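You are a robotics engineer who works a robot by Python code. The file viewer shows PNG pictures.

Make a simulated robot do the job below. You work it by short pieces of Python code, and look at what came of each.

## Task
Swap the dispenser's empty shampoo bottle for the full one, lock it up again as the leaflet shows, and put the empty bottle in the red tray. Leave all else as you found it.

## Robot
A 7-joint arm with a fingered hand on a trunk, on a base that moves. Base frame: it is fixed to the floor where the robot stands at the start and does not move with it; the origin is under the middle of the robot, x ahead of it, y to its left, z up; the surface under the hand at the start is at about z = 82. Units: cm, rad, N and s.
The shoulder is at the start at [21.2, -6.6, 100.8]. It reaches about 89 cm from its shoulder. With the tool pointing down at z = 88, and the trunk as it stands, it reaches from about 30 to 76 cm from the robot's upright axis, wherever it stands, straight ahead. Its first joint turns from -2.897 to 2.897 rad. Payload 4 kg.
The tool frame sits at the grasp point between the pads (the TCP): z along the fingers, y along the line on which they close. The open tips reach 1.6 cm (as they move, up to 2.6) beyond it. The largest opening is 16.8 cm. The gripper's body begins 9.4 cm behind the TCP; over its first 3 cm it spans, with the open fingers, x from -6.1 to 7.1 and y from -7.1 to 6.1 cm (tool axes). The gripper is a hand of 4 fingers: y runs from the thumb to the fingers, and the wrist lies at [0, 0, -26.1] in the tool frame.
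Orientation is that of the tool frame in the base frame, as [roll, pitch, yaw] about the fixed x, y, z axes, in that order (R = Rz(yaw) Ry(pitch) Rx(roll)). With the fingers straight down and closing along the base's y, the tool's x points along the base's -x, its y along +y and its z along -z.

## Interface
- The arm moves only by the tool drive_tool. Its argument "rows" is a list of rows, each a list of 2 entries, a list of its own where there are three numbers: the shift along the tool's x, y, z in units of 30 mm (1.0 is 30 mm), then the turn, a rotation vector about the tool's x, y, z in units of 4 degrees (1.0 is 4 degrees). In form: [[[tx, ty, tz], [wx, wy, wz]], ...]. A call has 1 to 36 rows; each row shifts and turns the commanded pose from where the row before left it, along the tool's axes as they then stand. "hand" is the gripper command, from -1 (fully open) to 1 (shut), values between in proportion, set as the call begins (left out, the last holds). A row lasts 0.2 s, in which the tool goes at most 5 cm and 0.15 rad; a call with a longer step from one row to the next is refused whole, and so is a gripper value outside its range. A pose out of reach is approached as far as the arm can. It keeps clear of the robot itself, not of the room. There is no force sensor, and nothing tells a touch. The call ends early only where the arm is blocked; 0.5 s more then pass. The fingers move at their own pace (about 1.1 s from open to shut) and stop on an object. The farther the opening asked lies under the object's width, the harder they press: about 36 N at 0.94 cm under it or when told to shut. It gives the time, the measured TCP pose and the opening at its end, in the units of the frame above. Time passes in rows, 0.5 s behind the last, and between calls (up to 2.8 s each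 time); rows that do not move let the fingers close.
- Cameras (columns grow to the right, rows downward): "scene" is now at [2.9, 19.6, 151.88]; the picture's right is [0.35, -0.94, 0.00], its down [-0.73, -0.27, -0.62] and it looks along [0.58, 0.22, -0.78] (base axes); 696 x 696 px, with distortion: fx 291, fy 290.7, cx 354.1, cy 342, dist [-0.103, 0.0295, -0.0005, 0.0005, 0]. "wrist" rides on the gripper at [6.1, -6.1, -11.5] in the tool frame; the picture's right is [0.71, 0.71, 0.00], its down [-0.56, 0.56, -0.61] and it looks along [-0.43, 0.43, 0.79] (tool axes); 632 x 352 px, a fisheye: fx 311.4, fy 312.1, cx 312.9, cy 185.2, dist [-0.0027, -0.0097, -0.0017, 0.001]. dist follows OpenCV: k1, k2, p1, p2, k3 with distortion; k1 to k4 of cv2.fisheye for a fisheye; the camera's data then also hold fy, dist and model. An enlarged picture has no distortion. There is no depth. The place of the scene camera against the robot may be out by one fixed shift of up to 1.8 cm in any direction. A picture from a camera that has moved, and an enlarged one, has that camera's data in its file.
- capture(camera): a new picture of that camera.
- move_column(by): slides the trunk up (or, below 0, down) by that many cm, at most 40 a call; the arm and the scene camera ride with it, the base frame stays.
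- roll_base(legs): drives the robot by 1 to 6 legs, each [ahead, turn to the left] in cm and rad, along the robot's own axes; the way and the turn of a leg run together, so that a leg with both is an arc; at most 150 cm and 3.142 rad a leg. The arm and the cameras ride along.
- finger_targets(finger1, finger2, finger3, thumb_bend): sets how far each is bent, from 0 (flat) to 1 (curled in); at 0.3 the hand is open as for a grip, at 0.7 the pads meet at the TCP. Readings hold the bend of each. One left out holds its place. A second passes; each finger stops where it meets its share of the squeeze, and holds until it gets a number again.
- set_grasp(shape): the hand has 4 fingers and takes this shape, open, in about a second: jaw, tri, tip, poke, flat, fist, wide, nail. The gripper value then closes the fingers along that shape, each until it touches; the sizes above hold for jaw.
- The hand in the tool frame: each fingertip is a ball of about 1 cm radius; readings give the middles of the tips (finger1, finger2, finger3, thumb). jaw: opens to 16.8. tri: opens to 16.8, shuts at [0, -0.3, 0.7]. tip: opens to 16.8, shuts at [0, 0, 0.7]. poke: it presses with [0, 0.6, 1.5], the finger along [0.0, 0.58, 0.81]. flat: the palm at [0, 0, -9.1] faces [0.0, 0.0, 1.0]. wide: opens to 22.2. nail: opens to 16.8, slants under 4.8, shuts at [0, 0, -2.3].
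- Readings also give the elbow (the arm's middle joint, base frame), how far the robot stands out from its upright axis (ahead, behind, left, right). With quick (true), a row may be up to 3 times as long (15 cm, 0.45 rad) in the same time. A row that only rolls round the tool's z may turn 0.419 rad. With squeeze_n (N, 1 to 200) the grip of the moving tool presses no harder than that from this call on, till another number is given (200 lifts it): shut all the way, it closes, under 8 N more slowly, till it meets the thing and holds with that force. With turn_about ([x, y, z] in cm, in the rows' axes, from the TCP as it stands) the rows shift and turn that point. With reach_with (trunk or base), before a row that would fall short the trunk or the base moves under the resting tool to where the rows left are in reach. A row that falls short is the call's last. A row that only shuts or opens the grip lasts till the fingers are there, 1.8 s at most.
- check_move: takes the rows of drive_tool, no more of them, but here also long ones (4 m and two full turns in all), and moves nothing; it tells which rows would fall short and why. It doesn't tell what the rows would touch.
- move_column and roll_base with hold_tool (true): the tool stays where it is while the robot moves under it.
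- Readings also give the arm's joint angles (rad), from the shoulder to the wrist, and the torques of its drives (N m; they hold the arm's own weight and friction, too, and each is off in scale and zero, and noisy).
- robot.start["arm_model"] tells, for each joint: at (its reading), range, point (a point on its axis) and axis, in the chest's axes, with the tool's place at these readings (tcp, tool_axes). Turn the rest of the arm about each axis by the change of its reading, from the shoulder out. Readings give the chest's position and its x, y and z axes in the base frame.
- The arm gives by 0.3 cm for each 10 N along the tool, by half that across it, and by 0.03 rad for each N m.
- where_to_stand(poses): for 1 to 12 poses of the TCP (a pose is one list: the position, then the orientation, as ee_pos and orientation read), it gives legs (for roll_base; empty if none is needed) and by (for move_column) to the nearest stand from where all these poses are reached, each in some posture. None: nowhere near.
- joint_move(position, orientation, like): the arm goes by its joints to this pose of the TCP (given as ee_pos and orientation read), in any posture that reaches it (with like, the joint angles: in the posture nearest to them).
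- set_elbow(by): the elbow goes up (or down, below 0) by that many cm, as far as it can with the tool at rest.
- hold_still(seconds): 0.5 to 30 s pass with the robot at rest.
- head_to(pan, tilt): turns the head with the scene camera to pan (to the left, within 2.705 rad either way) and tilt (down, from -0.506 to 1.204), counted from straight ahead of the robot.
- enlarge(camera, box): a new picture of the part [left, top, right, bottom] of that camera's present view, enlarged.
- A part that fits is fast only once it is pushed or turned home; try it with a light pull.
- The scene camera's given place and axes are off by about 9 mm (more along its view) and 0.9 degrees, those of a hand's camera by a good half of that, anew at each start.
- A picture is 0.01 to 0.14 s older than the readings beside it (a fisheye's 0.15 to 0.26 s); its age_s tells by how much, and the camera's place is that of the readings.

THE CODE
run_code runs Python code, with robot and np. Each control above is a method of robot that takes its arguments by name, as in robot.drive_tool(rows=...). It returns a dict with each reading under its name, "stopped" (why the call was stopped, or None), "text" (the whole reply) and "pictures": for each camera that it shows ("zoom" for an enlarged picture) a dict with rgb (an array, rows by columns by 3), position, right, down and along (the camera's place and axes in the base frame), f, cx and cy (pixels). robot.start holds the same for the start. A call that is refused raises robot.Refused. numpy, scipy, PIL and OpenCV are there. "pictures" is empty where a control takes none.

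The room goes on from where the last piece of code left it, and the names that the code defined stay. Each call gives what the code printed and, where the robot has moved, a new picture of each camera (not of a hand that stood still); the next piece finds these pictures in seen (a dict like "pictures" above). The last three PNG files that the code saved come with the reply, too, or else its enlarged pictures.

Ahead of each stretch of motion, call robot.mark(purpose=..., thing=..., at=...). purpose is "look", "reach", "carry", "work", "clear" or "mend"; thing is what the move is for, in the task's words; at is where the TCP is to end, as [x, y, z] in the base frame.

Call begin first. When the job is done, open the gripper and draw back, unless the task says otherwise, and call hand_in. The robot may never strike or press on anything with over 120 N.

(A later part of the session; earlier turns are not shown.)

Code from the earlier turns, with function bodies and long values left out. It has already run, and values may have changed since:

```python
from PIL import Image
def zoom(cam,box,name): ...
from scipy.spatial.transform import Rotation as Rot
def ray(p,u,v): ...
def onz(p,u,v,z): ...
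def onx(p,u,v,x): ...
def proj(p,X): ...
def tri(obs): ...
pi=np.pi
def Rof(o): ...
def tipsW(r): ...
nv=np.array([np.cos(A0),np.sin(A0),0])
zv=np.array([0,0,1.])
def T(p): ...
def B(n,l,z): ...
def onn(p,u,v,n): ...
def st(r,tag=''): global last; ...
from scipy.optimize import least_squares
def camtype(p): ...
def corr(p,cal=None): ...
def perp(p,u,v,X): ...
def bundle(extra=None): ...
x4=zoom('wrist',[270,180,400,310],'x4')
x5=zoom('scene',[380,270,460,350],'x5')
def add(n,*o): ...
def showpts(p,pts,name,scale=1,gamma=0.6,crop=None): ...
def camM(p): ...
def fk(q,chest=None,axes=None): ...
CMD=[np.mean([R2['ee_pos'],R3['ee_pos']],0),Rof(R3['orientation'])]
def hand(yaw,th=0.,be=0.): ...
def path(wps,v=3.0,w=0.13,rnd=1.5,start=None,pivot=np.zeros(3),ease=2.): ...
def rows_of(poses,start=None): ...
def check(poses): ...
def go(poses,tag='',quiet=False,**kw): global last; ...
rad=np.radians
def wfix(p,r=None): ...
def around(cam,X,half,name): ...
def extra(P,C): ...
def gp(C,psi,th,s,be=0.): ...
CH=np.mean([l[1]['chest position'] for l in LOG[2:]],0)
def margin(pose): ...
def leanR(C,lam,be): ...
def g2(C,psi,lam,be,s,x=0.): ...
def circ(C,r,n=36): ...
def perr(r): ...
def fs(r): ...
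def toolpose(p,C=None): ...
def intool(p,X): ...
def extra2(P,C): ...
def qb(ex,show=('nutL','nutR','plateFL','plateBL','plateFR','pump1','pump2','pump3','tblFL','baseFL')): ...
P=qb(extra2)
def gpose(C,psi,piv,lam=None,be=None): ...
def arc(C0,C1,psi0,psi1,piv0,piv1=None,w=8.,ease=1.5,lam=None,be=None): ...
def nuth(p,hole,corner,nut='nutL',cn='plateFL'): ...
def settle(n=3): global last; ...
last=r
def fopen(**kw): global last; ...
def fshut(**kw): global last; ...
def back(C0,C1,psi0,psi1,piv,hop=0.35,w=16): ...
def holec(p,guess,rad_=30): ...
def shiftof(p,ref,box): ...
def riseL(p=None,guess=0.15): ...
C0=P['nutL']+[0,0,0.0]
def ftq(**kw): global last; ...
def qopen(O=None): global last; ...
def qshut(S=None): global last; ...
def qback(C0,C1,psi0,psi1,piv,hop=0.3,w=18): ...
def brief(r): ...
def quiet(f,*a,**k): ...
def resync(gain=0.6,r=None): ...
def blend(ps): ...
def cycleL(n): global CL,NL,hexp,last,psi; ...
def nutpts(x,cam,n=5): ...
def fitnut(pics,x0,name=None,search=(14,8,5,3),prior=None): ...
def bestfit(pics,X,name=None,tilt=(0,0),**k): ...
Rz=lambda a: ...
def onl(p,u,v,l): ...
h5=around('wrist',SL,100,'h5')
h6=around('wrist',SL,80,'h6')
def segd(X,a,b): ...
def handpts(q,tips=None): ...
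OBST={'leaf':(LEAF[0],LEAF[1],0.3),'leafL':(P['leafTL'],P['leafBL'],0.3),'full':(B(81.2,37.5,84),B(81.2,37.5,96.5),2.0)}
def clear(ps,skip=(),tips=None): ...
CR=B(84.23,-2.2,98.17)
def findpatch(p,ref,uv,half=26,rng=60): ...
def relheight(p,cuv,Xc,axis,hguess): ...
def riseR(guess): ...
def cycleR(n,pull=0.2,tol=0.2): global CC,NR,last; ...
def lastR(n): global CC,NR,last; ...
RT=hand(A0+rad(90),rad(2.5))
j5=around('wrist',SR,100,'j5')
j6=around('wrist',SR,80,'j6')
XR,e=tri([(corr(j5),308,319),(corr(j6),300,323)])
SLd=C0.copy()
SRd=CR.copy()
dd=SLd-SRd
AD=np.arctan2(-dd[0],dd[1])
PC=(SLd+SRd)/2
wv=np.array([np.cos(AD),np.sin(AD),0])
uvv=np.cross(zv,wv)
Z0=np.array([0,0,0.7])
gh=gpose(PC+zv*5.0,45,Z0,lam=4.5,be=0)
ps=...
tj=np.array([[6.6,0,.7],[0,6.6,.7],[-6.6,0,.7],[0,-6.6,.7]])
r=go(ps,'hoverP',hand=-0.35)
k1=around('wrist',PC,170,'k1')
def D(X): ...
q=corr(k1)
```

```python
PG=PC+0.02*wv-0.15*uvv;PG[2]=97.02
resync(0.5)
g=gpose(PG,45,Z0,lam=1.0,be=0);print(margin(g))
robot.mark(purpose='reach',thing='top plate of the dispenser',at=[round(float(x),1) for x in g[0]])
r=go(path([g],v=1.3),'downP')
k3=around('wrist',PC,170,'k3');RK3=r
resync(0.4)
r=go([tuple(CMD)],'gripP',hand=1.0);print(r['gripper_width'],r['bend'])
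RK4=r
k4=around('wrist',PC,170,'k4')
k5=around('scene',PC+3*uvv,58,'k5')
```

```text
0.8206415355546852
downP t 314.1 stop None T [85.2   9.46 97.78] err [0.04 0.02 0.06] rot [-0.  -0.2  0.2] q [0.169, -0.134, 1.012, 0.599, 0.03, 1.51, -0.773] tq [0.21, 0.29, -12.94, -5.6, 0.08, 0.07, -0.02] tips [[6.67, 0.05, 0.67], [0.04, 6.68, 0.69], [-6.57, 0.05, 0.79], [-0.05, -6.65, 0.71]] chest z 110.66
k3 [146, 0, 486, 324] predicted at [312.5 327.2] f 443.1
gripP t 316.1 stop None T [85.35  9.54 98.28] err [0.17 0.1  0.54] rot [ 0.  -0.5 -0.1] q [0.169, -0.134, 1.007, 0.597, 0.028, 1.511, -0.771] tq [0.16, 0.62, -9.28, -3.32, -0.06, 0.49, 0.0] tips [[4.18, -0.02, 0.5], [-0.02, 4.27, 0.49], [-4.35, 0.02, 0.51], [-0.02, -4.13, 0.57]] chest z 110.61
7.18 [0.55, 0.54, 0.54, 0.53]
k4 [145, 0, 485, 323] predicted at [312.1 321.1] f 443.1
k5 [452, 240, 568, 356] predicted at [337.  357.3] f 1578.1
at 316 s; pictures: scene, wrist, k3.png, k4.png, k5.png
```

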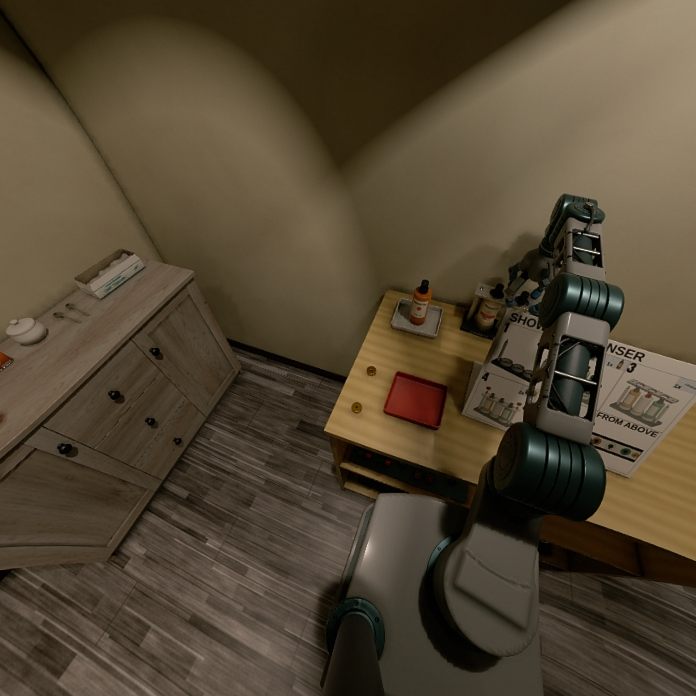

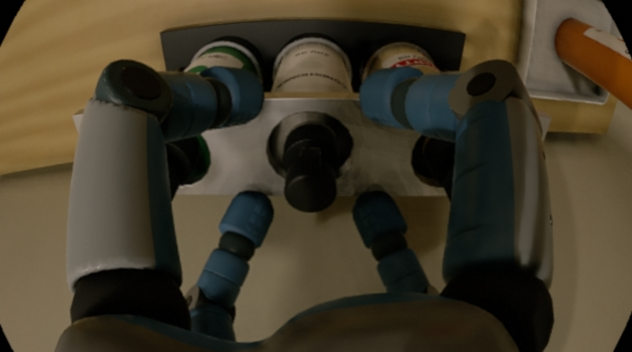

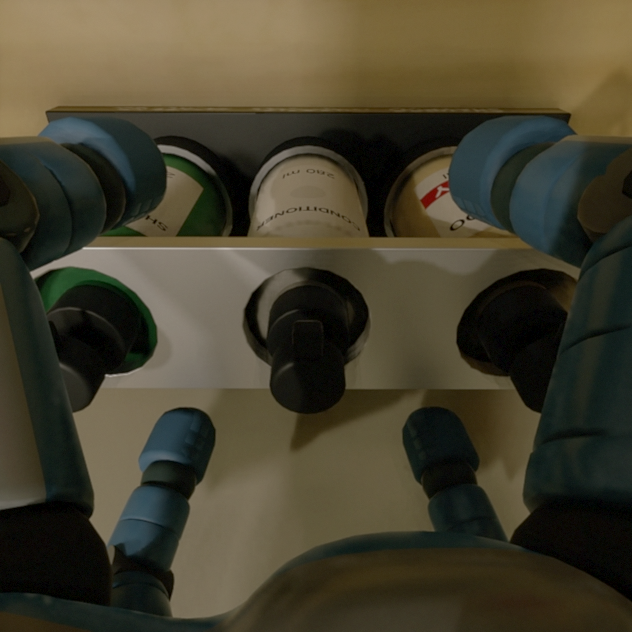

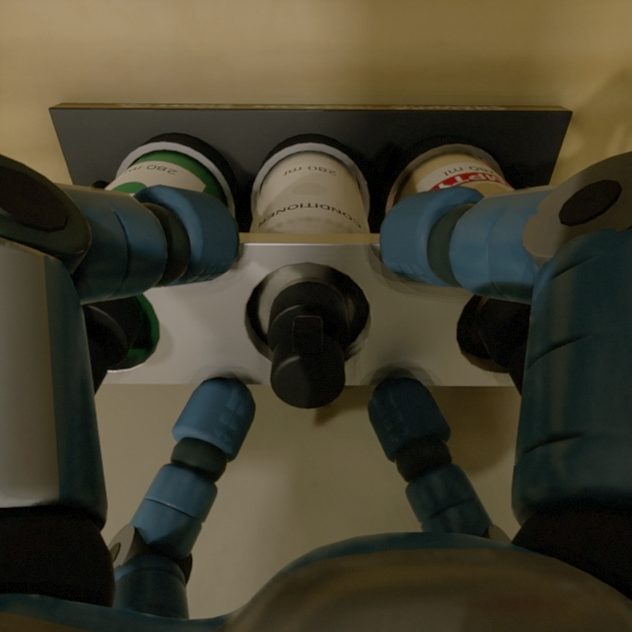

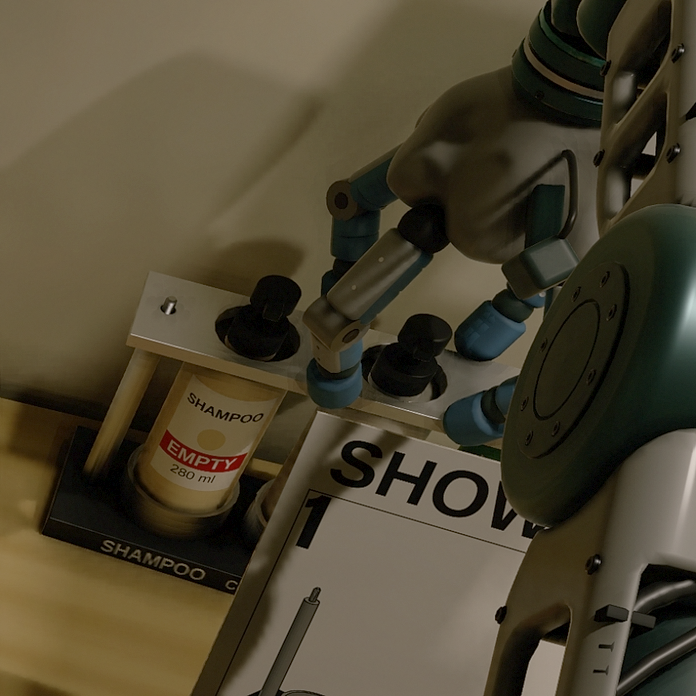

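```python
robot.mark(purpose='mend',thing='top plate of the dispenser',at=[round(float(x),1) for x in PG-0.85*zv+0.7*zv])
r=go([tuple(CMD)],'open',hand=-0.35);resync(0.5)
PG[2]=96.15
g=gpose(PG,45,Z0,lam=1.0,be=0)
r=go(path([g],v=1.0,ease=1),'lower');RK3=r
k3=around('wrist',PC,170,'k3')
resync(0.4)
r=go([tuple(CMD)],'gripP',hand=1.0,squeeze_n=25);print(r['gripper_width'],r['bend'])
RK4=r
k4=around('wrist',PC,170,'k4')
k5=around('scene',PC+3*uvv,58,'k5')
```

```text
open t 317.4 stop None T [85.15  9.44 97.8 ] err [-0.03 -0.01  0.06] rot [-0.2 -0.2  0.2] q [0.169, -0.136, 1.011, 0.606, 0.038, 1.504, -0.78] tq [0.32, 0.13, -12.86, -5.85, 0.1, 0.05, -0.03] tips [[6.68, -0.03, 0.7], [0.0, 6.76, 0.67], [-6.76, -0.01, 0.7], [0.05, -6.75, 0.72]] chest z 110.59
lower t 318.1 stop None T [85.19  9.48 96.86] err [0.03 0.04 0.01] rot [-0.2 -0.2 -0.3] q [0.178, -0.147, 1.005, 0.648, 0.033, 1.471, -0.764] tq [0.26, 0.3, -13.04, -5.96, 0.14, 0.1, 0.06] tips [[6.68, -0.03, 0.7], [0.0, 6.76, 0.67], [-6.76, -0.01, 0.7], [0.05, -6.75, 0.72]] chest z 110.65
k3 [145, 0, 485, 340] predicted at [313.1 329.6] f 443.1
gripP t 319.8 stop None T [85.19  9.44 96.87] err [ 0.02 -0.02  0.02] rot [-0.1 -0.1 -0.3] q [0.178, -0.147, 1.005, 0.648, 0.031, 1.47, -0.763] tq [0.08, 0.06, -12.68, -5.92, -0.06, 0.13, -0.04] tips [[4.93, -0.06, 0.75], [0.0, 5.05, 0.67], [-5.07, 0.04, 0.72], [0.03, -4.84, 0.78]] chest z 110.65
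7.95 [0.51, 0.5, 0.5, 0.51]
k4 [146, 0, 486, 340] predicted at [312.  329.5] f 443.1
k5 [452, 240, 568, 356] predicted at [337.1 356.9] f 1578.1
at 320 s; pictures: scene, wrist, k3.png, k4.png, k5.png
```

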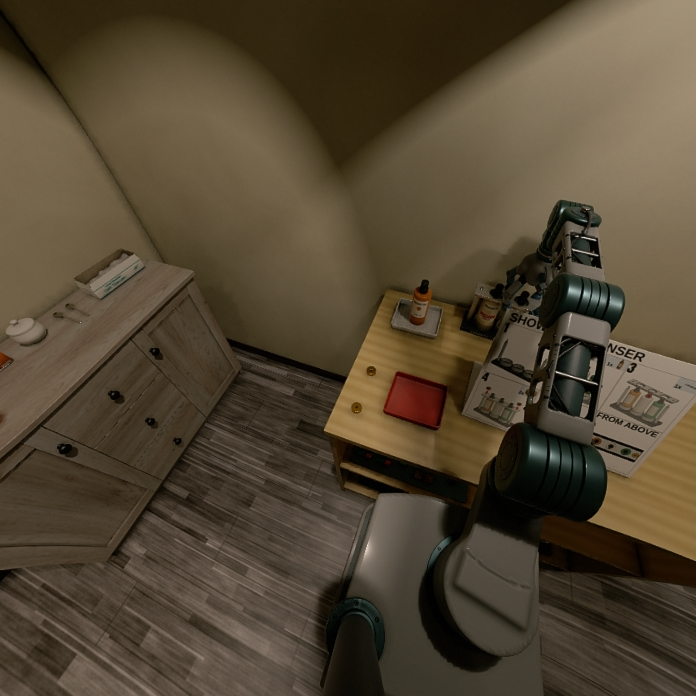

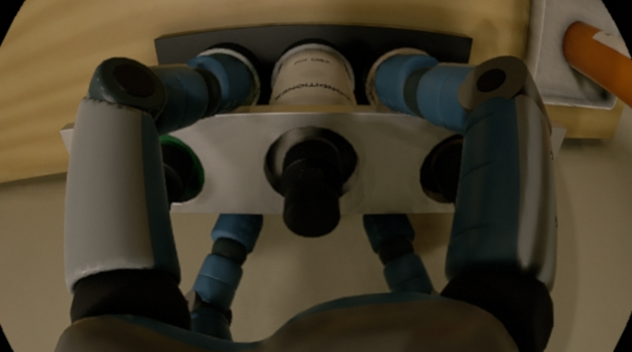

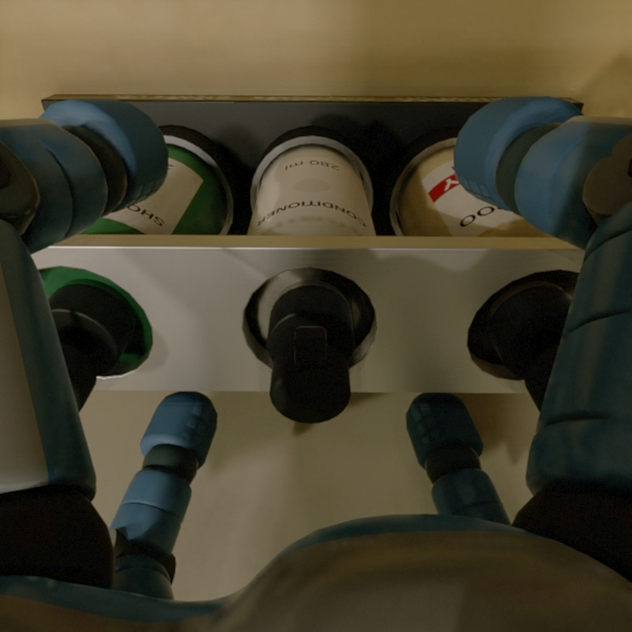

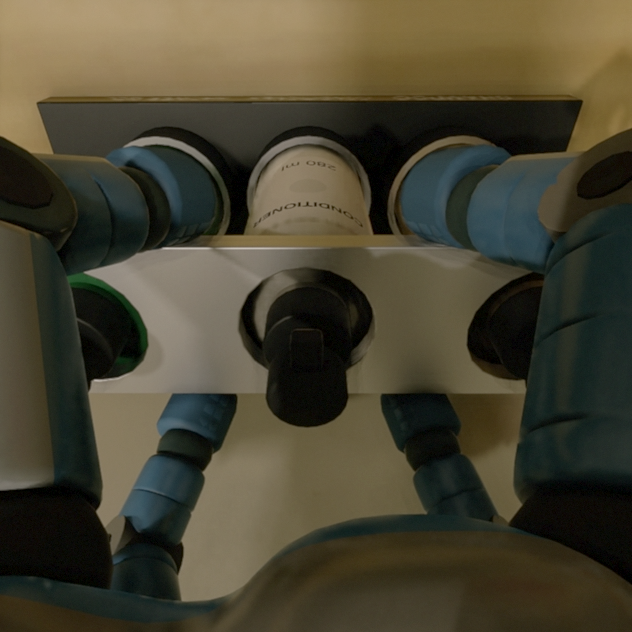

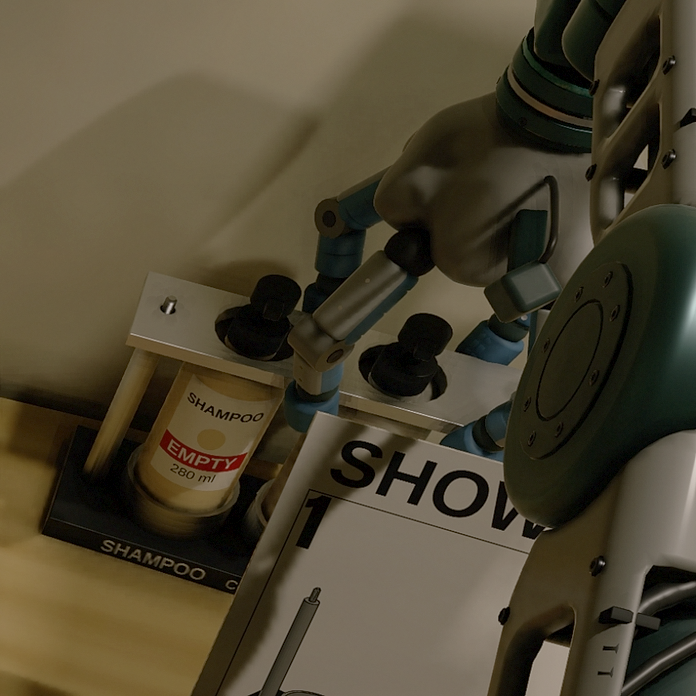

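```python
def zb_(cam,box,name=None):
    p=robot.enlarge(camera=cam,box=box)['pictures']['zoom']
    if cam=='wrist': p=wfix(p)
    if name: Image.fromarray((255*(p['rgb']/255.)**0.7).astype(np.uint8)).save(name+'.png')
    return p
BOXP=dict(mid=[146,0,486,340],right=[30,90,110,170],left=[520,90,600,170],ctr=[240,90,385,235])
REFP={k:zb_('wrist',b) for k,b in BOXP.items()};REFP['scene']=around('scene',SLd-1.5*zv,20,'k6')
SEAT=(np.mean([RK3['ee_pos'],RK4['ee_pos'],CMD[0]],0),Rof(RK4['orientation']))
resync(0.3)
R1_=CMD[1].copy();c0=CMD[0]+R1_@Z0
R2_=gpose(PG,45,Z0,lam=3.2,be=0)[1]
ps=path([(c0+zv*1.6,R1_,0.5),(c0+zv*2.3-0.3*wv,R1_,0.6),(c0+zv*5.0-0.3*wv,R2_,0.8)],pivot=Z0,rnd=1.0)
print([round(float(margin(q)),1) for q in ps])
robot.mark(purpose='carry',thing='top plate of the dispenser',at=[round(float(x),1) for x in ps[-1][0]])
r=go(ps,'liftP')
k7=zb_('wrist',BOXP['mid'],'k7');k8=around('scene',PC+3*uvv,58,'k8')
```

```text
k6 [460, 269, 500, 309] predicted at [354.2 355. ] f 4126.3
[1.0, 0.9, 0.8, 0.7, 0.7, 0.8, 0.9, 0.9, 0.9, 0.9]
liftP t 322.3 stop None T [ 84.81   9.4  101.94] err [-0.04 -0.08  0.08] rot [ 0.3  0.2 -0.1] q [0.206, -0.185, 0.951, 0.571, 0.042, 1.567, -0.768] tq [0.44, -0.28, -14.18, -7.23, 0.1, -0.09, -0.05] tips [[2.19, 0.02, 0.12], [0.07, 1.62, -0.16], [-1.72, 0.02, -0.1], [-0.03, -2.69, 0.28]] chest z 110.69
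k8 [452, 240, 568, 356] predicted at [336.6 357.9] f 1578.1
at 322 s; pictures: scene, wrist, k6.png, k7.png, k8.png
```

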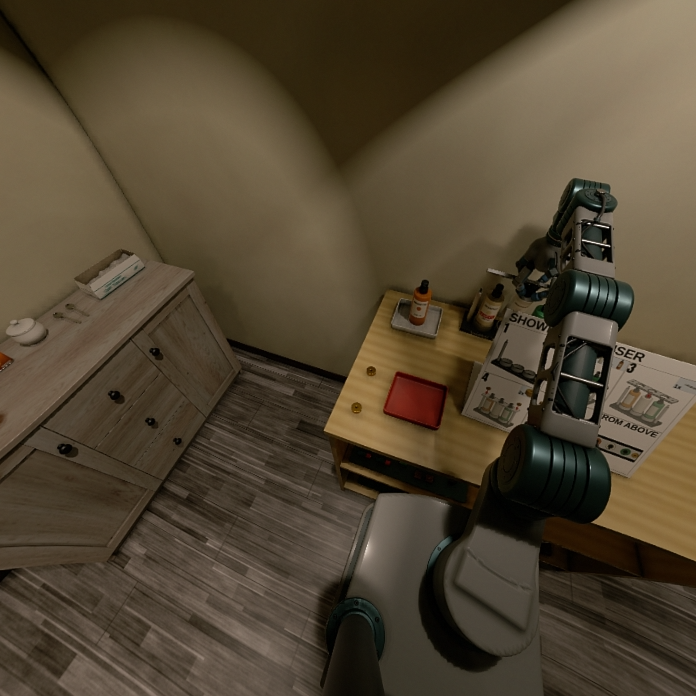

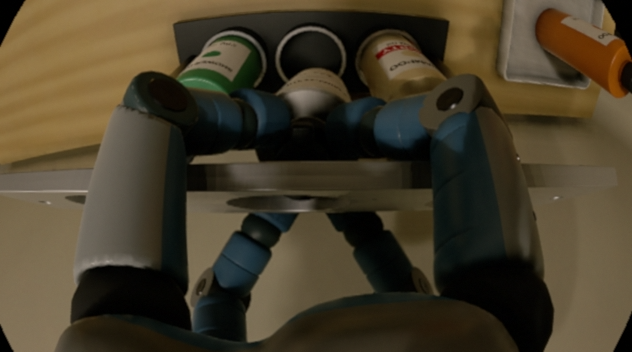

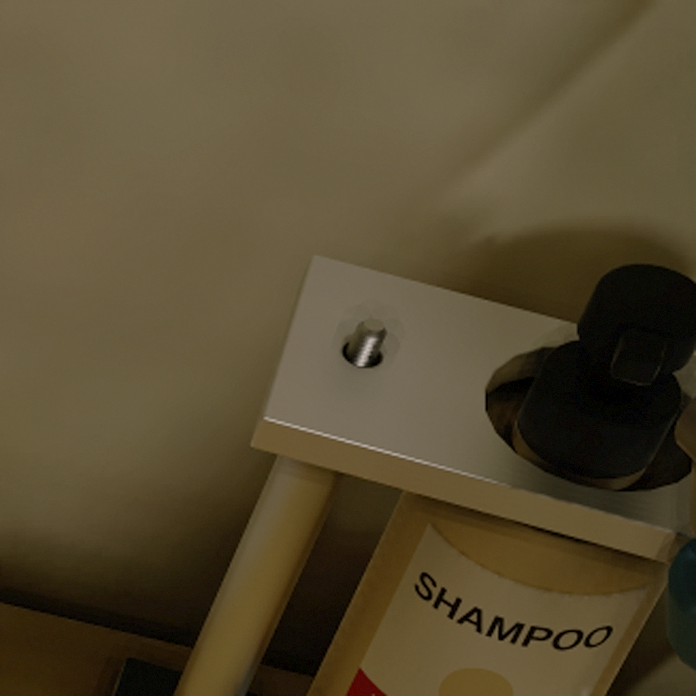

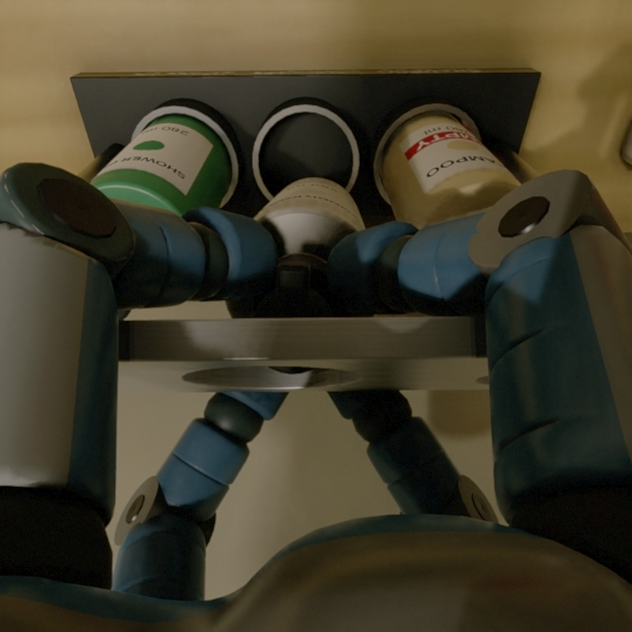

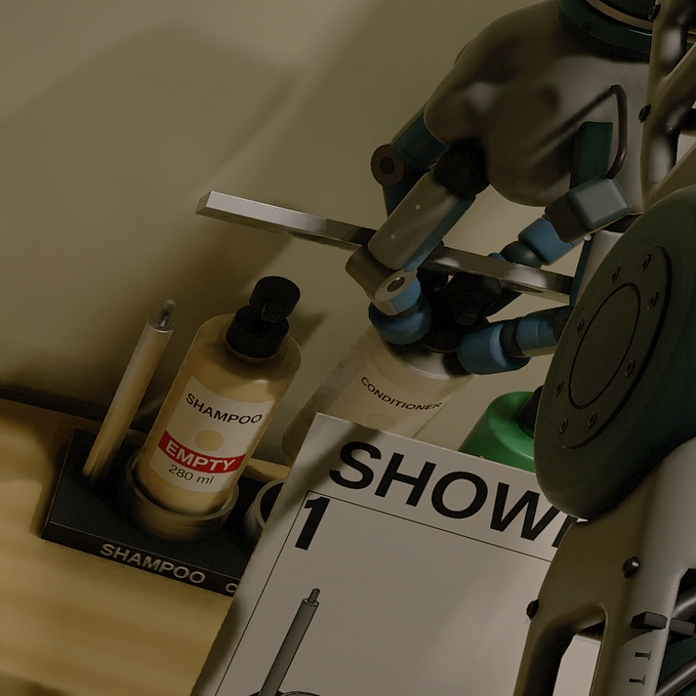

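```python
RM=last
m1=zb_('wrist',[230,20,400,190],'m1')
m2=zb_('scene',[485,262,555,332],'m2')
m3=zb_('wrist',[0,0,632,352],'m3')
print(RM['bend'],RM['gripper_width'],[D(t).round(2) for t in tipsW(RM)])
```

```text
[0.66, 0.69, 0.69, 0.59] 4.75 [array([ -1.86,   1.34, 101.75]), array([  0.75,   0.97, 102.16]), array([  0.88,  -1.43, 102.1 ]), array([ -2.21,  -2.14, 101.55])]
at 322 s; pictures: m1.png, m2.png, m3.png
```

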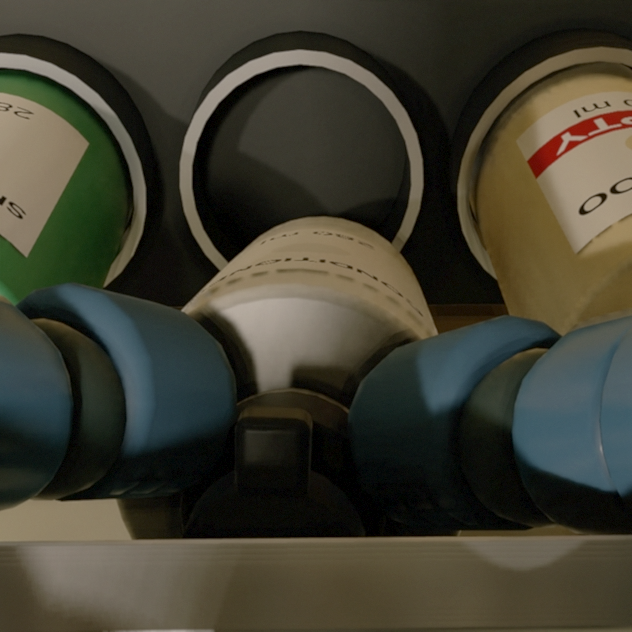

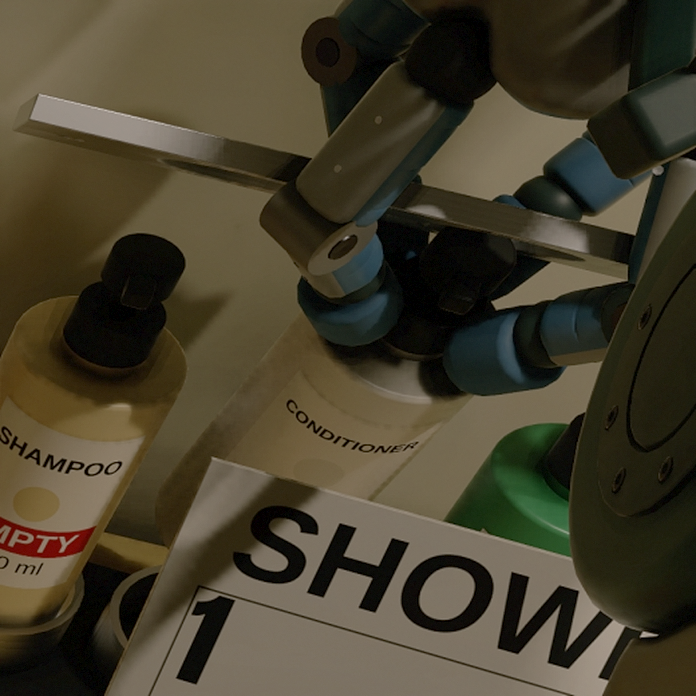

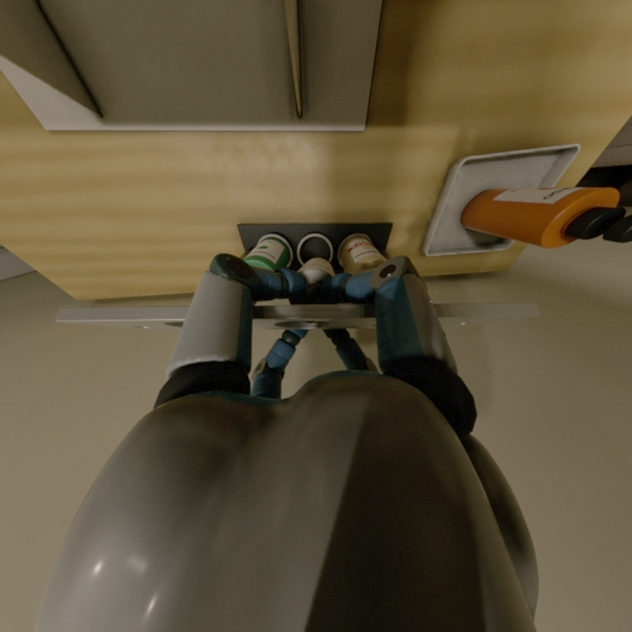

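```python
def Wd(w,u,z): return PC*[1,1,0]+w*wv+u*uvv+z*zv
def linedist(p,u,v,A,dv):
    o,d=ray(corr(p),u,v);n=np.cross(d,dv);return abs((A-o)@n)/np.linalg.norm(n)
# standing empty bottle: radius and axis
sil0=[(k8,194,336),(k8,165,400),(k8,138,462),(k8,298,372),(k8,270,425),(k8,240,478)]
s=least_squares(lambda x:[linedist(p,u,v,Wd(0,x[0],90),zv)-x[1] for p,u,v in sil0],[7.0,2.7]);print('empty: u,R',s.x,s.fun.round(2))
sil1=[(x5,290,215),(x5,270,310),(x5,250,415),(x5,445,230),(x5,420,330),(x5,387,450),(x4,248,240),(x4,252,430),(x4,368,195),(x4,399,420)]
s=least_squares(lambda x:[linedist(p,u,v,B(x[0],x[1],90),zv)-x[2] for p,u,v in sil1],[81,37.5,2.7]);print('full: n,l,R',s.x,s.fun.round(2));FB=s.x.copy()
q=corr(m1)
for zz in (85.5,85.8,86.1): print('cup2 outer',[D(onz(q,u,v,zz)).round(2) for u,v in [(180,185),(424,185),(303,50)]],'inner',[D(onz(q,u,v,zz)).round(2) for u,v in [(193,185),(411,185),(303,66)]])
print('cup foot',D(onz(q,303,31,83.5)),D(onz(q,303,31,83.3)))
silc=[(m2,305,315),(m2,200,440),(m2,160,495),(m2,474,395),(m2,378,496),(m1,183,310),(m1,245,248),(m1,438,335),(m1,400,258)]
def axis(x): return Wd(x[0],x[1],99),Rot.from_rotvec(x[2]*uvv+x[3]*wv).as_matrix()@zv
s=least_squares(lambda x:[linedist(p,u,v,*axis(x))-2.72 for p,u,v in silc],[0.5,0,-0.3,0]);A,dv=axis(s.x);print('held',s.x[:2],np.degrees(s.x[2:]),s.fun.round(2))
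def ringpos(p,u,v,R_):
    o,d=ray(corr(p),u,v);e=o-A;ep=e-(e@dv)*dv;dp=d-(d@dv)*dv
    t=np.roots([dp@dp,2*ep@dp,ep@ep-R_**2]).real.min();return round(float((e+t*d)@dv),2)
print('bottom rim',ringpos(m1,315,217,2.6),'shoulder',ringpos(m1,310,298,2.65),ringpos(m2,412,391,2.65),'collar bottom',ringpos(m1,295,390,1.35),ringpos(m2,412,358,1.35))
print('nozzle',D(tri([(corr(m1),273,440),(corr(m2),456,303)])[0]))
A0_,dv0=A.copy(),dv.copy()
A,dv=Wd(0,6.98,99),zv
print('standing: shoulder',ringpos(k8,243,383,2.65),'collar bottom',ringpos(k8,250,358,1.35))
A,dv=A0_,dv0
m4=zb_('wrist',[530,120,632,230],'m4');m5=zb_('wrist',[0,120,110,230],'m5')
showpts(m2,[A+dv*t+2.72*(np.cos(a)*uvv+np.sin(a)*np.cross(uvv,dv)) for t in(0,-5,-10) for a in np.linspace(0,2*pi,50)],'b')
```

```text
empty: u,R [7.075 2.719] [ 0.08  0.02 -0.1  -0.03  0.03 -0.  ]
full: n,l,R [80.948 37.47   2.707] [ 0.02  0.03 -0.03 -0.05  0.04  0.04 -0.01 -0.01 -0.09  0.07]
cup2 outer [array([-0.28, -3.59, 85.5 ]), array([-0.28,  2.78, 85.5 ]), array([-3.42, -0.36, 85.5 ])] inner [array([-0.28, -3.25, 85.5 ]), array([-0.28,  2.45, 85.5 ]), array([-3.08, -0.36, 85.5 ])]
cup2 outer [array([-0.38, -3.55, 85.8 ]), array([-0.37,  2.75, 85.8 ]), array([-3.48, -0.35, 85.8 ])] inner [array([-0.38, -3.21, 85.8 ]), array([-0.37,  2.42, 85.8 ]), array([-3.14, -0.36, 85.8 ])]
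cup2 outer [array([-0.47, -3.51, 86.1 ]), array([-0.47,  2.72, 86.1 ]), array([-3.54, -0.35, 86.1 ])] inner [array([-0.47, -3.18, 86.1 ]), array([-0.47,  2.39, 86.1 ]), array([-3.21, -0.35, 86.1 ])]
cup foot [-3.45  -0.371 83.5  ] [-3.412 -0.373 83.3  ]
held [-0.506 -0.298] [-15.979   1.709] [-0.13  0.06 -0.01 -0.1  -0.14  0.06  0.08 -0.04 -0.02]
bottom rim -15.33 shoulder 2.51 1.86 collar bottom 1.86 1.67
nozzle [ -3.047  -0.529 102.989]
standing: shoulder -3.47 collar bottom -2.82
at 322 s; pictures: m4.png, m5.png, b.png
```

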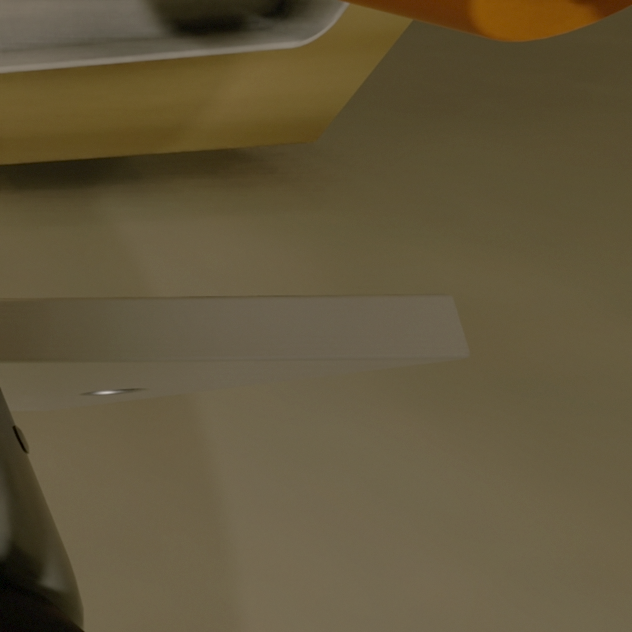

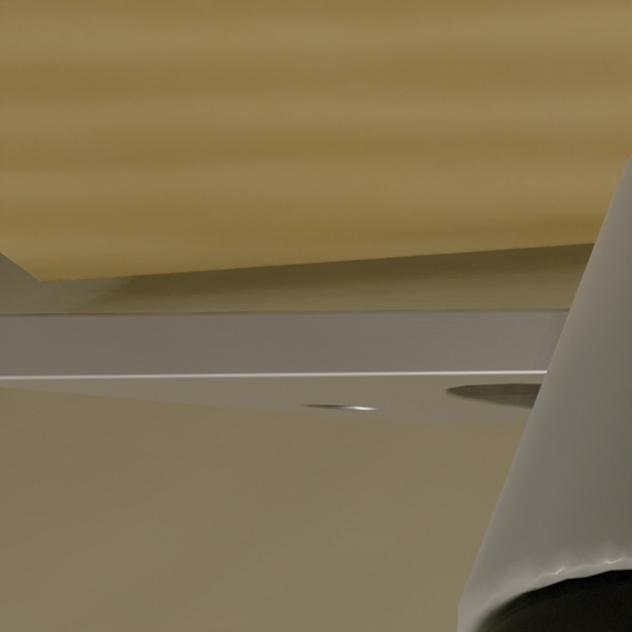

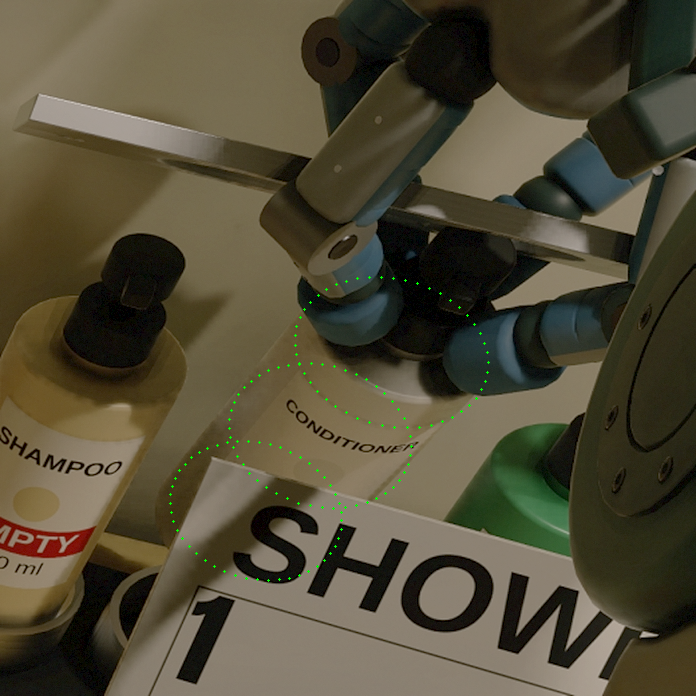

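```python
for nme,o in dict(frontTop=[(m4,469,356),(m2,38,94)],frontBot=[(m4,452,295),(m2,29,117)],knuckle1=[(k7,524,216),(m2,343,247)]).items():
    X,e=tri([(corr(p),u,v) for p,u,v in o]);print(nme,D(X).round(2),e,'tool',intool(k7,X).round(2))
def onu(p,u,v,uu):
    o,d=ray(corr(p),u,v);return D(o+d*(uu-D(o)[1])/(d@uvv))
for uu in (12.8,13.2): print(uu,'backBot',onu(m2,16,130,uu).round(2),'frontBot',onu(m2,29,117,uu).round(2),'frontTop',onu(m2,38,94,uu).round(2),'hole',onu(m4,110,392,uu-1.5).round(2),onu(m4,469,356,uu).round(2))
m6=zb_('wrist',[170,130,460,352],'m6')
m7=zb_('scene',[505,268,545,308],'m7')
print(D(CMD[0]),D(RM['ee_pos']))
```

```text
frontTop [ -3.58  12.41 106.64] [0.03, 0.03] tool [11.14  6.79 -4.87]
frontBot [ -4.04  12.41 106.1 ] [0.07, 0.07] tool [11.48  6.44 -4.35]
knuckle1 [ -5.83   3.52 105.75] [0.05, 0.05] tool [ 6.45 -1.11 -4.12]
12.8 backBot [ -6.38  12.8  107.23] frontBot [ -8.52  12.8  109.16] frontTop [ -8.19  12.8  109.69] hole [ -1.06  11.3  104.58] [ -3.43  12.8  106.42]
13.2 backBot [-11.31  13.2  110.55] frontBot [-13.29  13.2  112.34] frontTop [-12.99  13.2  112.83] hole [ -0.78  11.7  104.28] [ -3.26  13.2  106.22]
[ -0.302  -0.14  101.858] [ -0.34   -0.223 101.94 ]
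at 322 s; pictures: m6.png, m7.png
```

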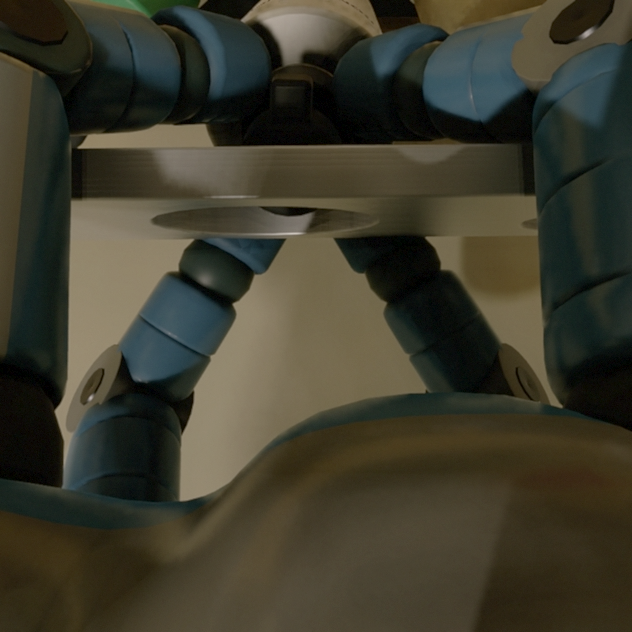

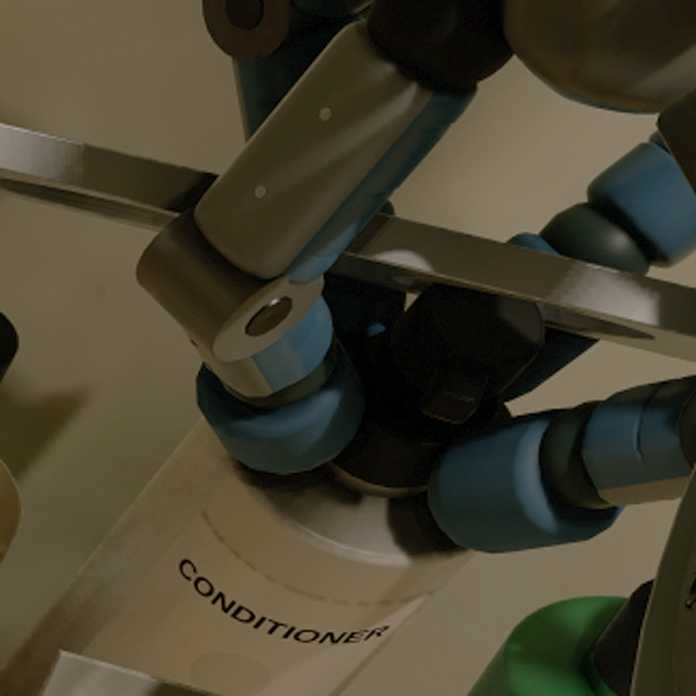

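```python
o_,Rt_=toolpose(k7)
BOT=Rt_.T@(A+dv*(-10.1)-o_);BAX=Rt_.T@dv;print('bottle bottom/axis in tool',BOT,BAX)
PLT=[Rt_.T@(Wd(w,u,z)-o_) for w,z in((-4.0,106.1),(-3.6,106.7),(0.3,102.5),(0.8,103.0)) for u in np.linspace(-14.3,12.4,12)]
OBST['post1']=(SLd*[1,1,0]+zv*84,SLd*[1,1,0]+zv*96.6,0.8);OBST['post2']=(SRd*[1,1,0]+zv*84,SRd*[1,1,0]+zv*96.6,0.8)
OBST['b1']=(Wd(0,7.0,85),Wd(0,7.0,93.5),2.72);OBST['b3']=(Wd(0,-7.4,85),Wd(0,-7.4,93.5),2.72)
OBST['fullbody']=(B(81,37.5,84),B(81,37.5,92),2.72);OBST['full']=(B(81,37.5,92),B(81,37.5,97),1.6)
OBST['leafback']=(B(71.1,17.2,82),P['leafTL'],0.3)
def clear2(ps,pts,skip=()):
    out={}
    for k,(a,b,r0) in OBST.items():
        if k in skip: continue
        d=[min(segd(q[0]+q[1]@X,a,b)-r-r0 for X,r in pts) for q in ps];out[k]=(round(float(min(d)),1),int(np.argmin(d)))
    out['wall']=round(float(min(94.4-(q[0]+q[1]@X)@nv-r for q in ps for X,r in pts)),1);print(out)
resync(0.4)
Rc=CMD[1].copy();pc=CMD[0].copy()
R90=Rz(94.5)@Rc
ax=np.cross(R90@BAX,zv);RU=Rot.from_rotvec(ax/np.linalg.norm(ax)*np.arcsin(np.linalg.norm(ax))).as_matrix()@R90
SC=B(65.5,31,81.85)
pU=SC-RU@BOT;print(T(pU),T(pU+RU@[0,0,-26.1]))
ps=path([(pc-9.5*wv+zv*1.0,Rc),(B(75.3,19,103.5),Rz(15)@Rc),(B(72.5,27,103.5),Rz(70)@Rc),(B(67,30,101),R90),(pU+zv*1.5,RU)],v=1.6,w=0.075,rnd=2,ease=3)
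check(ps);print([round(float(margin(q)),1) for q in ps])
print('hand');clear(ps,skip=('p2',));print('plate');clear2(ps,[(X,0.1) for X in PLT],skip=('p2',));print('bottle');clear2(ps,[(BOT+BAX*t,2.72) for t in np.linspace(0.5,11,6)],skip=('p2',))
print(min(float((q[0]+q[1]@BOT)[2]) for q in ps[:-6]))
```

```text
bottle bottom/axis in tool [-1.183  1.516 12.721] [ 0.14  -0.179 -0.974]
[65.378 32.008 94.675] [ 64.659  37.889 120.094]
Traceback (most recent call last):
  File "code72", line 22, in <module>
    check(ps);print([round(float(margin(q)),1) for q in ps])
    ~~~~~^^^^
  File "code22", line 37, in check
    r=robot.check_move(rows=rows_of(poses));print(len(poses),r['text']);return r
Refused: the rows must be a list of 1 to 36 entries
at 322 s; pictures: none, as the robot has not moved
```

```python
psA=path([(pc-9.5*wv+zv*1.0,Rc),(B(75.3,19,103.5),Rz(15)@Rc),(B(72.5,27,103.5),Rz(70)@Rc),(B(67,30,101.5),R90)],v=1.8,w=0.09,rnd=2,ease=3)
check(psA);print([round(float(margin(q)),1) for q in psA])
psB=path([(pU+zv*1.5,RU)],v=1.2,w=0.05,start=psA[-1])
ps=psA+psB
print('hand');clear(ps,skip=('p2',));print('plate');clear2(ps,[(X,0.1) for X in PLT],skip=('p2',));print('bottle');clear2(ps,[(BOT+BAX*t,2.72) for t in np.linspace(0.5,11,6)],skip=('p2',))
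print([round(float((q[0]+q[1]@BOT)[2]),1) for q in ps])
```

```text
29 every row is in reach
fingertips at the last pose, as now bent (base frame): [[59.5, 39.5, 101.3], [59.4, 42.2, 101.7], [61.6, 42.7, 101.7], [62.9, 39.7, 101.1]]
[1.2, 2.1, 3.5, 5.2, 6.9, 8.4, 9.5, 10.0, 10.1, 10.1, 10.0, 10.0, 10.1, 10.2, 10.4, 10.5, 10.6, 10.7, 10.7, 10.8, 10.8, 11.0, 11.5, 12.3, 13.2, 14.2, 15.0, 15.5, 15.6]
hand
{'leaf': (1.6, 7), 'leafL': (1.6, 7), 'full': (6.9, 34), 'p1': (4.0, 0), 'p3': (3.5, 0), 'post1': (9.4, 0), 'post2': (8.8, 0), 'b1': (5.8, 0), 'b3': (5.6, 0), 'fullbody': (7.8, 36), 'leafback': (0.8, 7), 'wall': 3.1}
plate
{'leaf': (4.6, 9), 'leafL': (4.6, 9), 'full': (2.7, 36), 'p1': (2.4, 0), 'p3': (2.4, 0), 'post1': (5.0, 0), 'post2': (5.0, 0), 'b1': (6.2, 0), 'b3': (6.2, 0), 'fullbody': (4.1, 36), 'leafback': (4.2, 9), 'wall': 7.7}
bottle
{'leaf': (7.8, 13), 'leafL': (7.5, 13), 'full': (7.2, 21), 'p1': (3.3, 0), 'p3': (3.0, 0), 'post1': (5.2, 11), 'post2': (8.2, 0), 'b1': (1.5, 2), 'b3': (1.9, 1), 'fullbody': (6.1, 21), 'leafback': (4.0, 10), 'wall': 4.7}
[89.3, 89.4, 89.6, 89.8, 89.9, 90.1, 90.3, 90.4, 90.6, 90.7, 90.8, 90.9, 90.9, 90.9, 90.9, 90.9, 90.9, 90.9, 90.9, 90.9, 90.9, 90.8, 90.7, 90.3, 89.9, 89.5, 89.2, 89.0, 88.9, 88.7, 87.9, 86.9, 86.0, 85.1, 84.2, 83.6, 83.3]
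at 322 s; pictures: scene, wrist
```

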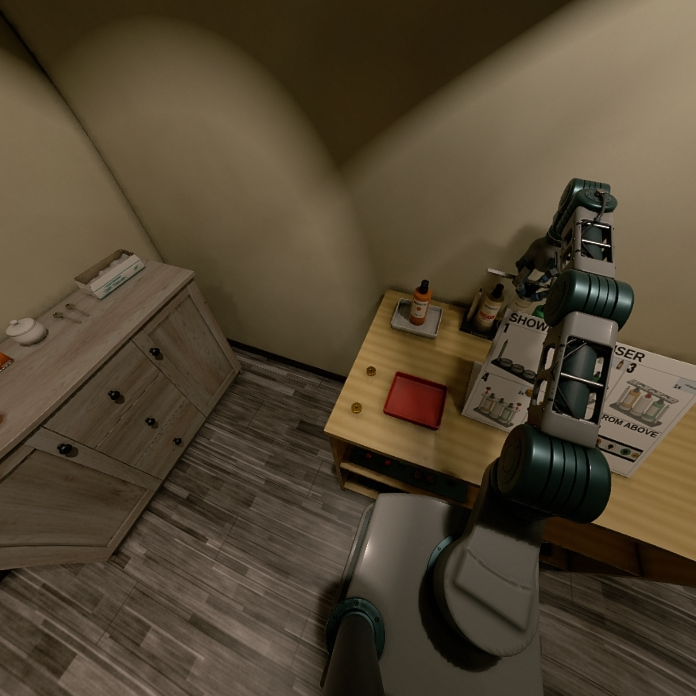

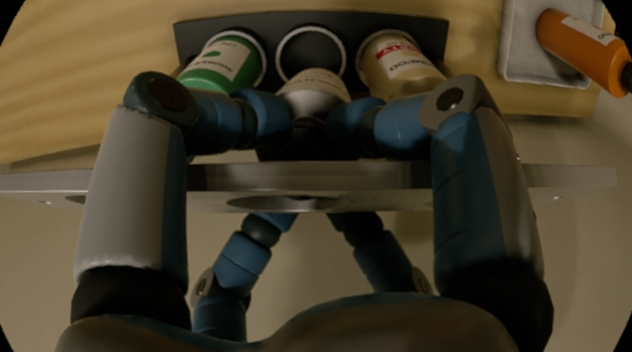

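```python
psA=path([(pc-9.2*wv+zv*1.5,Rc),(B(75.8,19,104.3),Rz(15)@Rc),(B(73,27,104),Rz(70)@Rc),(B(66.5,30.5,100.5),R90)],v=1.8,w=0.09,rnd=2,ease=3)
clear(psA,skip=('p2',));clear2(psA,[(BOT+BAX*t,2.72) for t in np.linspace(0.5,11,6)],skip=('p2',))
robot.mark(purpose='mend',thing='conditioner bottle and top plate',at=[round(float(x),1) for x in psA[-1][0]])
r=go(psA,'out')
n1=zb_('wrist',[170,0,460,290],'n1')
n2=around('scene',np.array(r['ee_pos'])-zv*3,60,'n2')
```

```text
{'leaf': (1.4, 28), 'leafL': (1.4, 28), 'full': (8.0, 25), 'p1': (4.0, 0), 'p3': (3.5, 0), 'post1': (9.4, 0), 'post2': (8.8, 0), 'b1': (5.8, 0), 'b3': (5.6, 0), 'fullbody': (11.0, 26), 'leafback': (1.2, 7), 'wall': 3.1}
{'leaf': (7.7, 12), 'leafL': (7.6, 13), 'full': (6.9, 21), 'p1': (3.3, 0), 'p3': (3.0, 0), 'post1': (4.8, 11), 'post2': (8.2, 0), 'b1': (1.5, 2), 'b3': (1.9, 1), 'fullbody': (5.8, 21), 'leafback': (4.5, 10), 'wall': 4.7}
out t 328.6 stop None T [ 66.42  30.32 100.67] err [-0.08 -0.18  0.17] rot [-0.   0.1  0.2] q [0.339, -0.833, 0.372, 1.569, -0.126, 1.175, -1.745] tq [0.21, 0.6, -10.14, -7.25, -0.26, -0.03, 0.04] tips [[2.19, 0.02, 0.12], [0.04, 1.71, 0.02], [-1.69, -0.02, -0.05], [0.03, -2.63, 0.25]] chest z 110.56
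n2 [381, 265, 501, 385] predicted at [341.3 350.6] f 1624.9
at 329 s; pictures: scene, wrist, n1.png, n2.png
```

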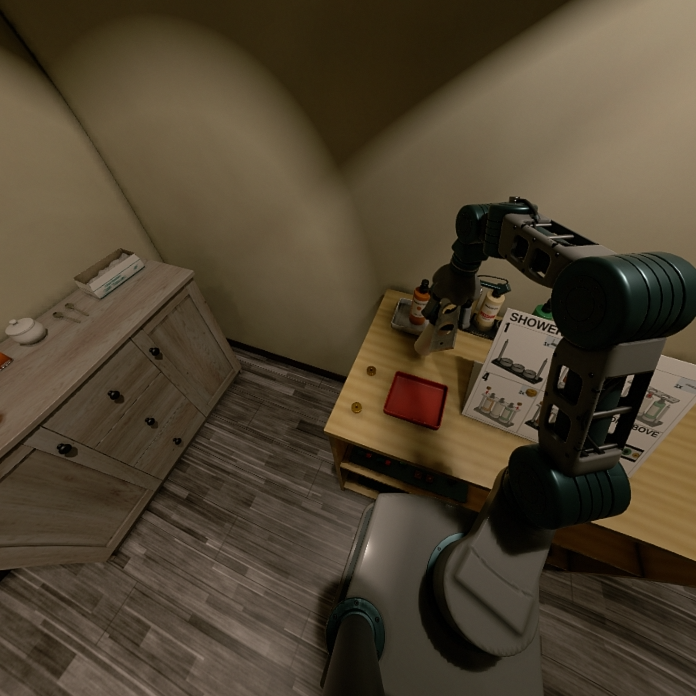

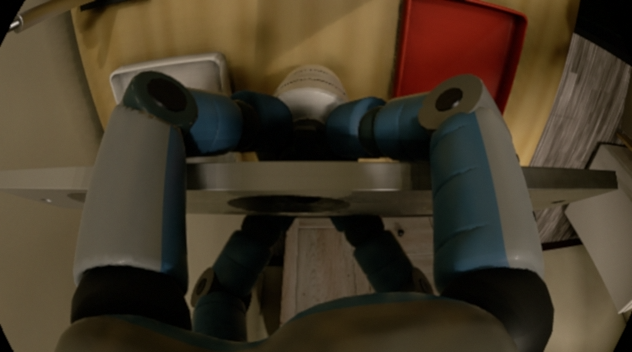

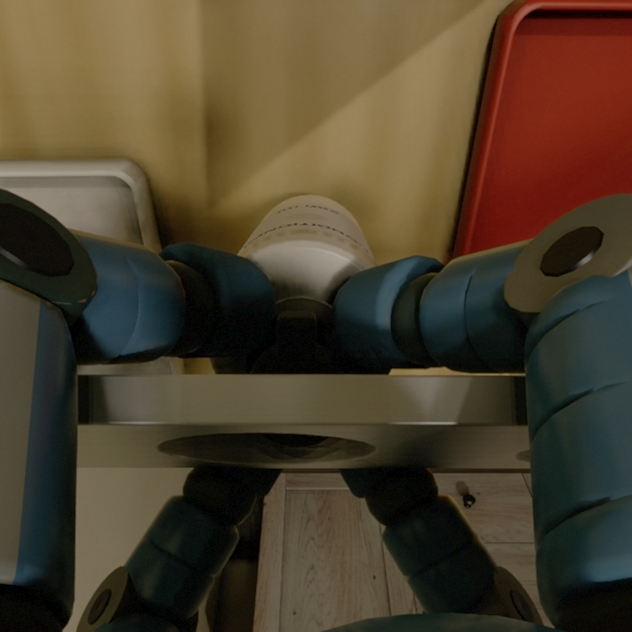

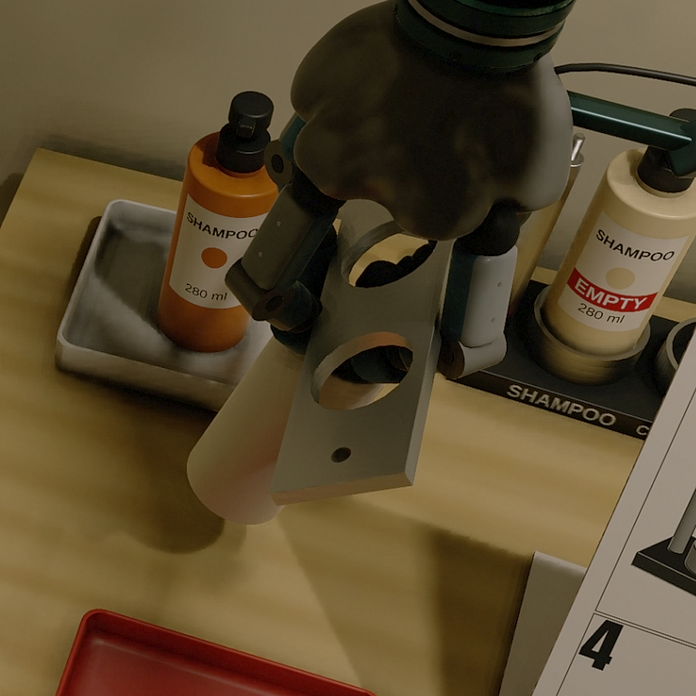

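```python
def fitcyl(sil,rim,X0,t0,R_=2.71):
    def ax_(x): return x[:3],Rot.from_rotvec([x[3],x[4],0]).as_matrix()@zv
    def rimres(p,u,v,A,dv):
        o,d=ray(corr(p),u,v);ts=np.linspace(-3,3,600)+(A-o)@d;Q=o+ts[:,None]*d-A;h=Q@dv;rr=np.linalg.norm(Q-h[:,None]*dv,axis=1)
        return np.min(np.hypot(np.maximum(rr-(R_-0.25),0),np.maximum(0.25-h,0)))-0.25
    def f(x):
        A,dv=ax_(x);return [linedist(p,u,v,A,dv)-R_ for p,u,v in sil]+[rimres(p,u,v,A,dv)*w_ for p,u,v,w_ in rim]
    s=least_squares(f,list(X0)+list(t0),diff_step=1e-4);A,dv=ax_(s.x);print('bottom',T(A).round(2),'axis',T(dv).round(3),s.fun.round(2));return A,dv
o_,Rt_=toolpose(n1);d0=Rt_@BAX;print(T(o_+Rt_@BOT),T(d0))
A,dv=fitcyl([(n2,268,339),(n2,230,393),(n2,196,443),(n1,241,254),(n1,262,222),(n1,375,267),(n1,357,228)],[(n2,188,470,1),(n2,205,505,1),(n2,235,522,1),(n2,262,521,1),(n1,308,195,0.5)],o_+Rt_@BOT+0.5*zv,[-d0[1],d0[0]])
print('tool',Rt_.T@(A-o_),Rt_.T@dv)
showpts(n2,[A+dv*t+2.71*(np.cos(a)*nv+np.sin(a)*np.cross(nv,dv)) for t in(0,12) for a in np.linspace(0,2*pi,50)],'b')
```

```text
[66.229 32.942 88.015] [ 0.03  -0.277  0.96 ]
bottom [66.63 33.16 86.34] axis [ 0.005 -0.224  0.975] [ 0.03  0.07  0.06  0.1   0.03  0.11  0.07 -0.01  0.02  0.01 -0.07  0.1 ]
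tool [-1.556  1.322 14.408] [ 0.119 -0.123 -0.985]
at 329 s; pictures: b.png
```

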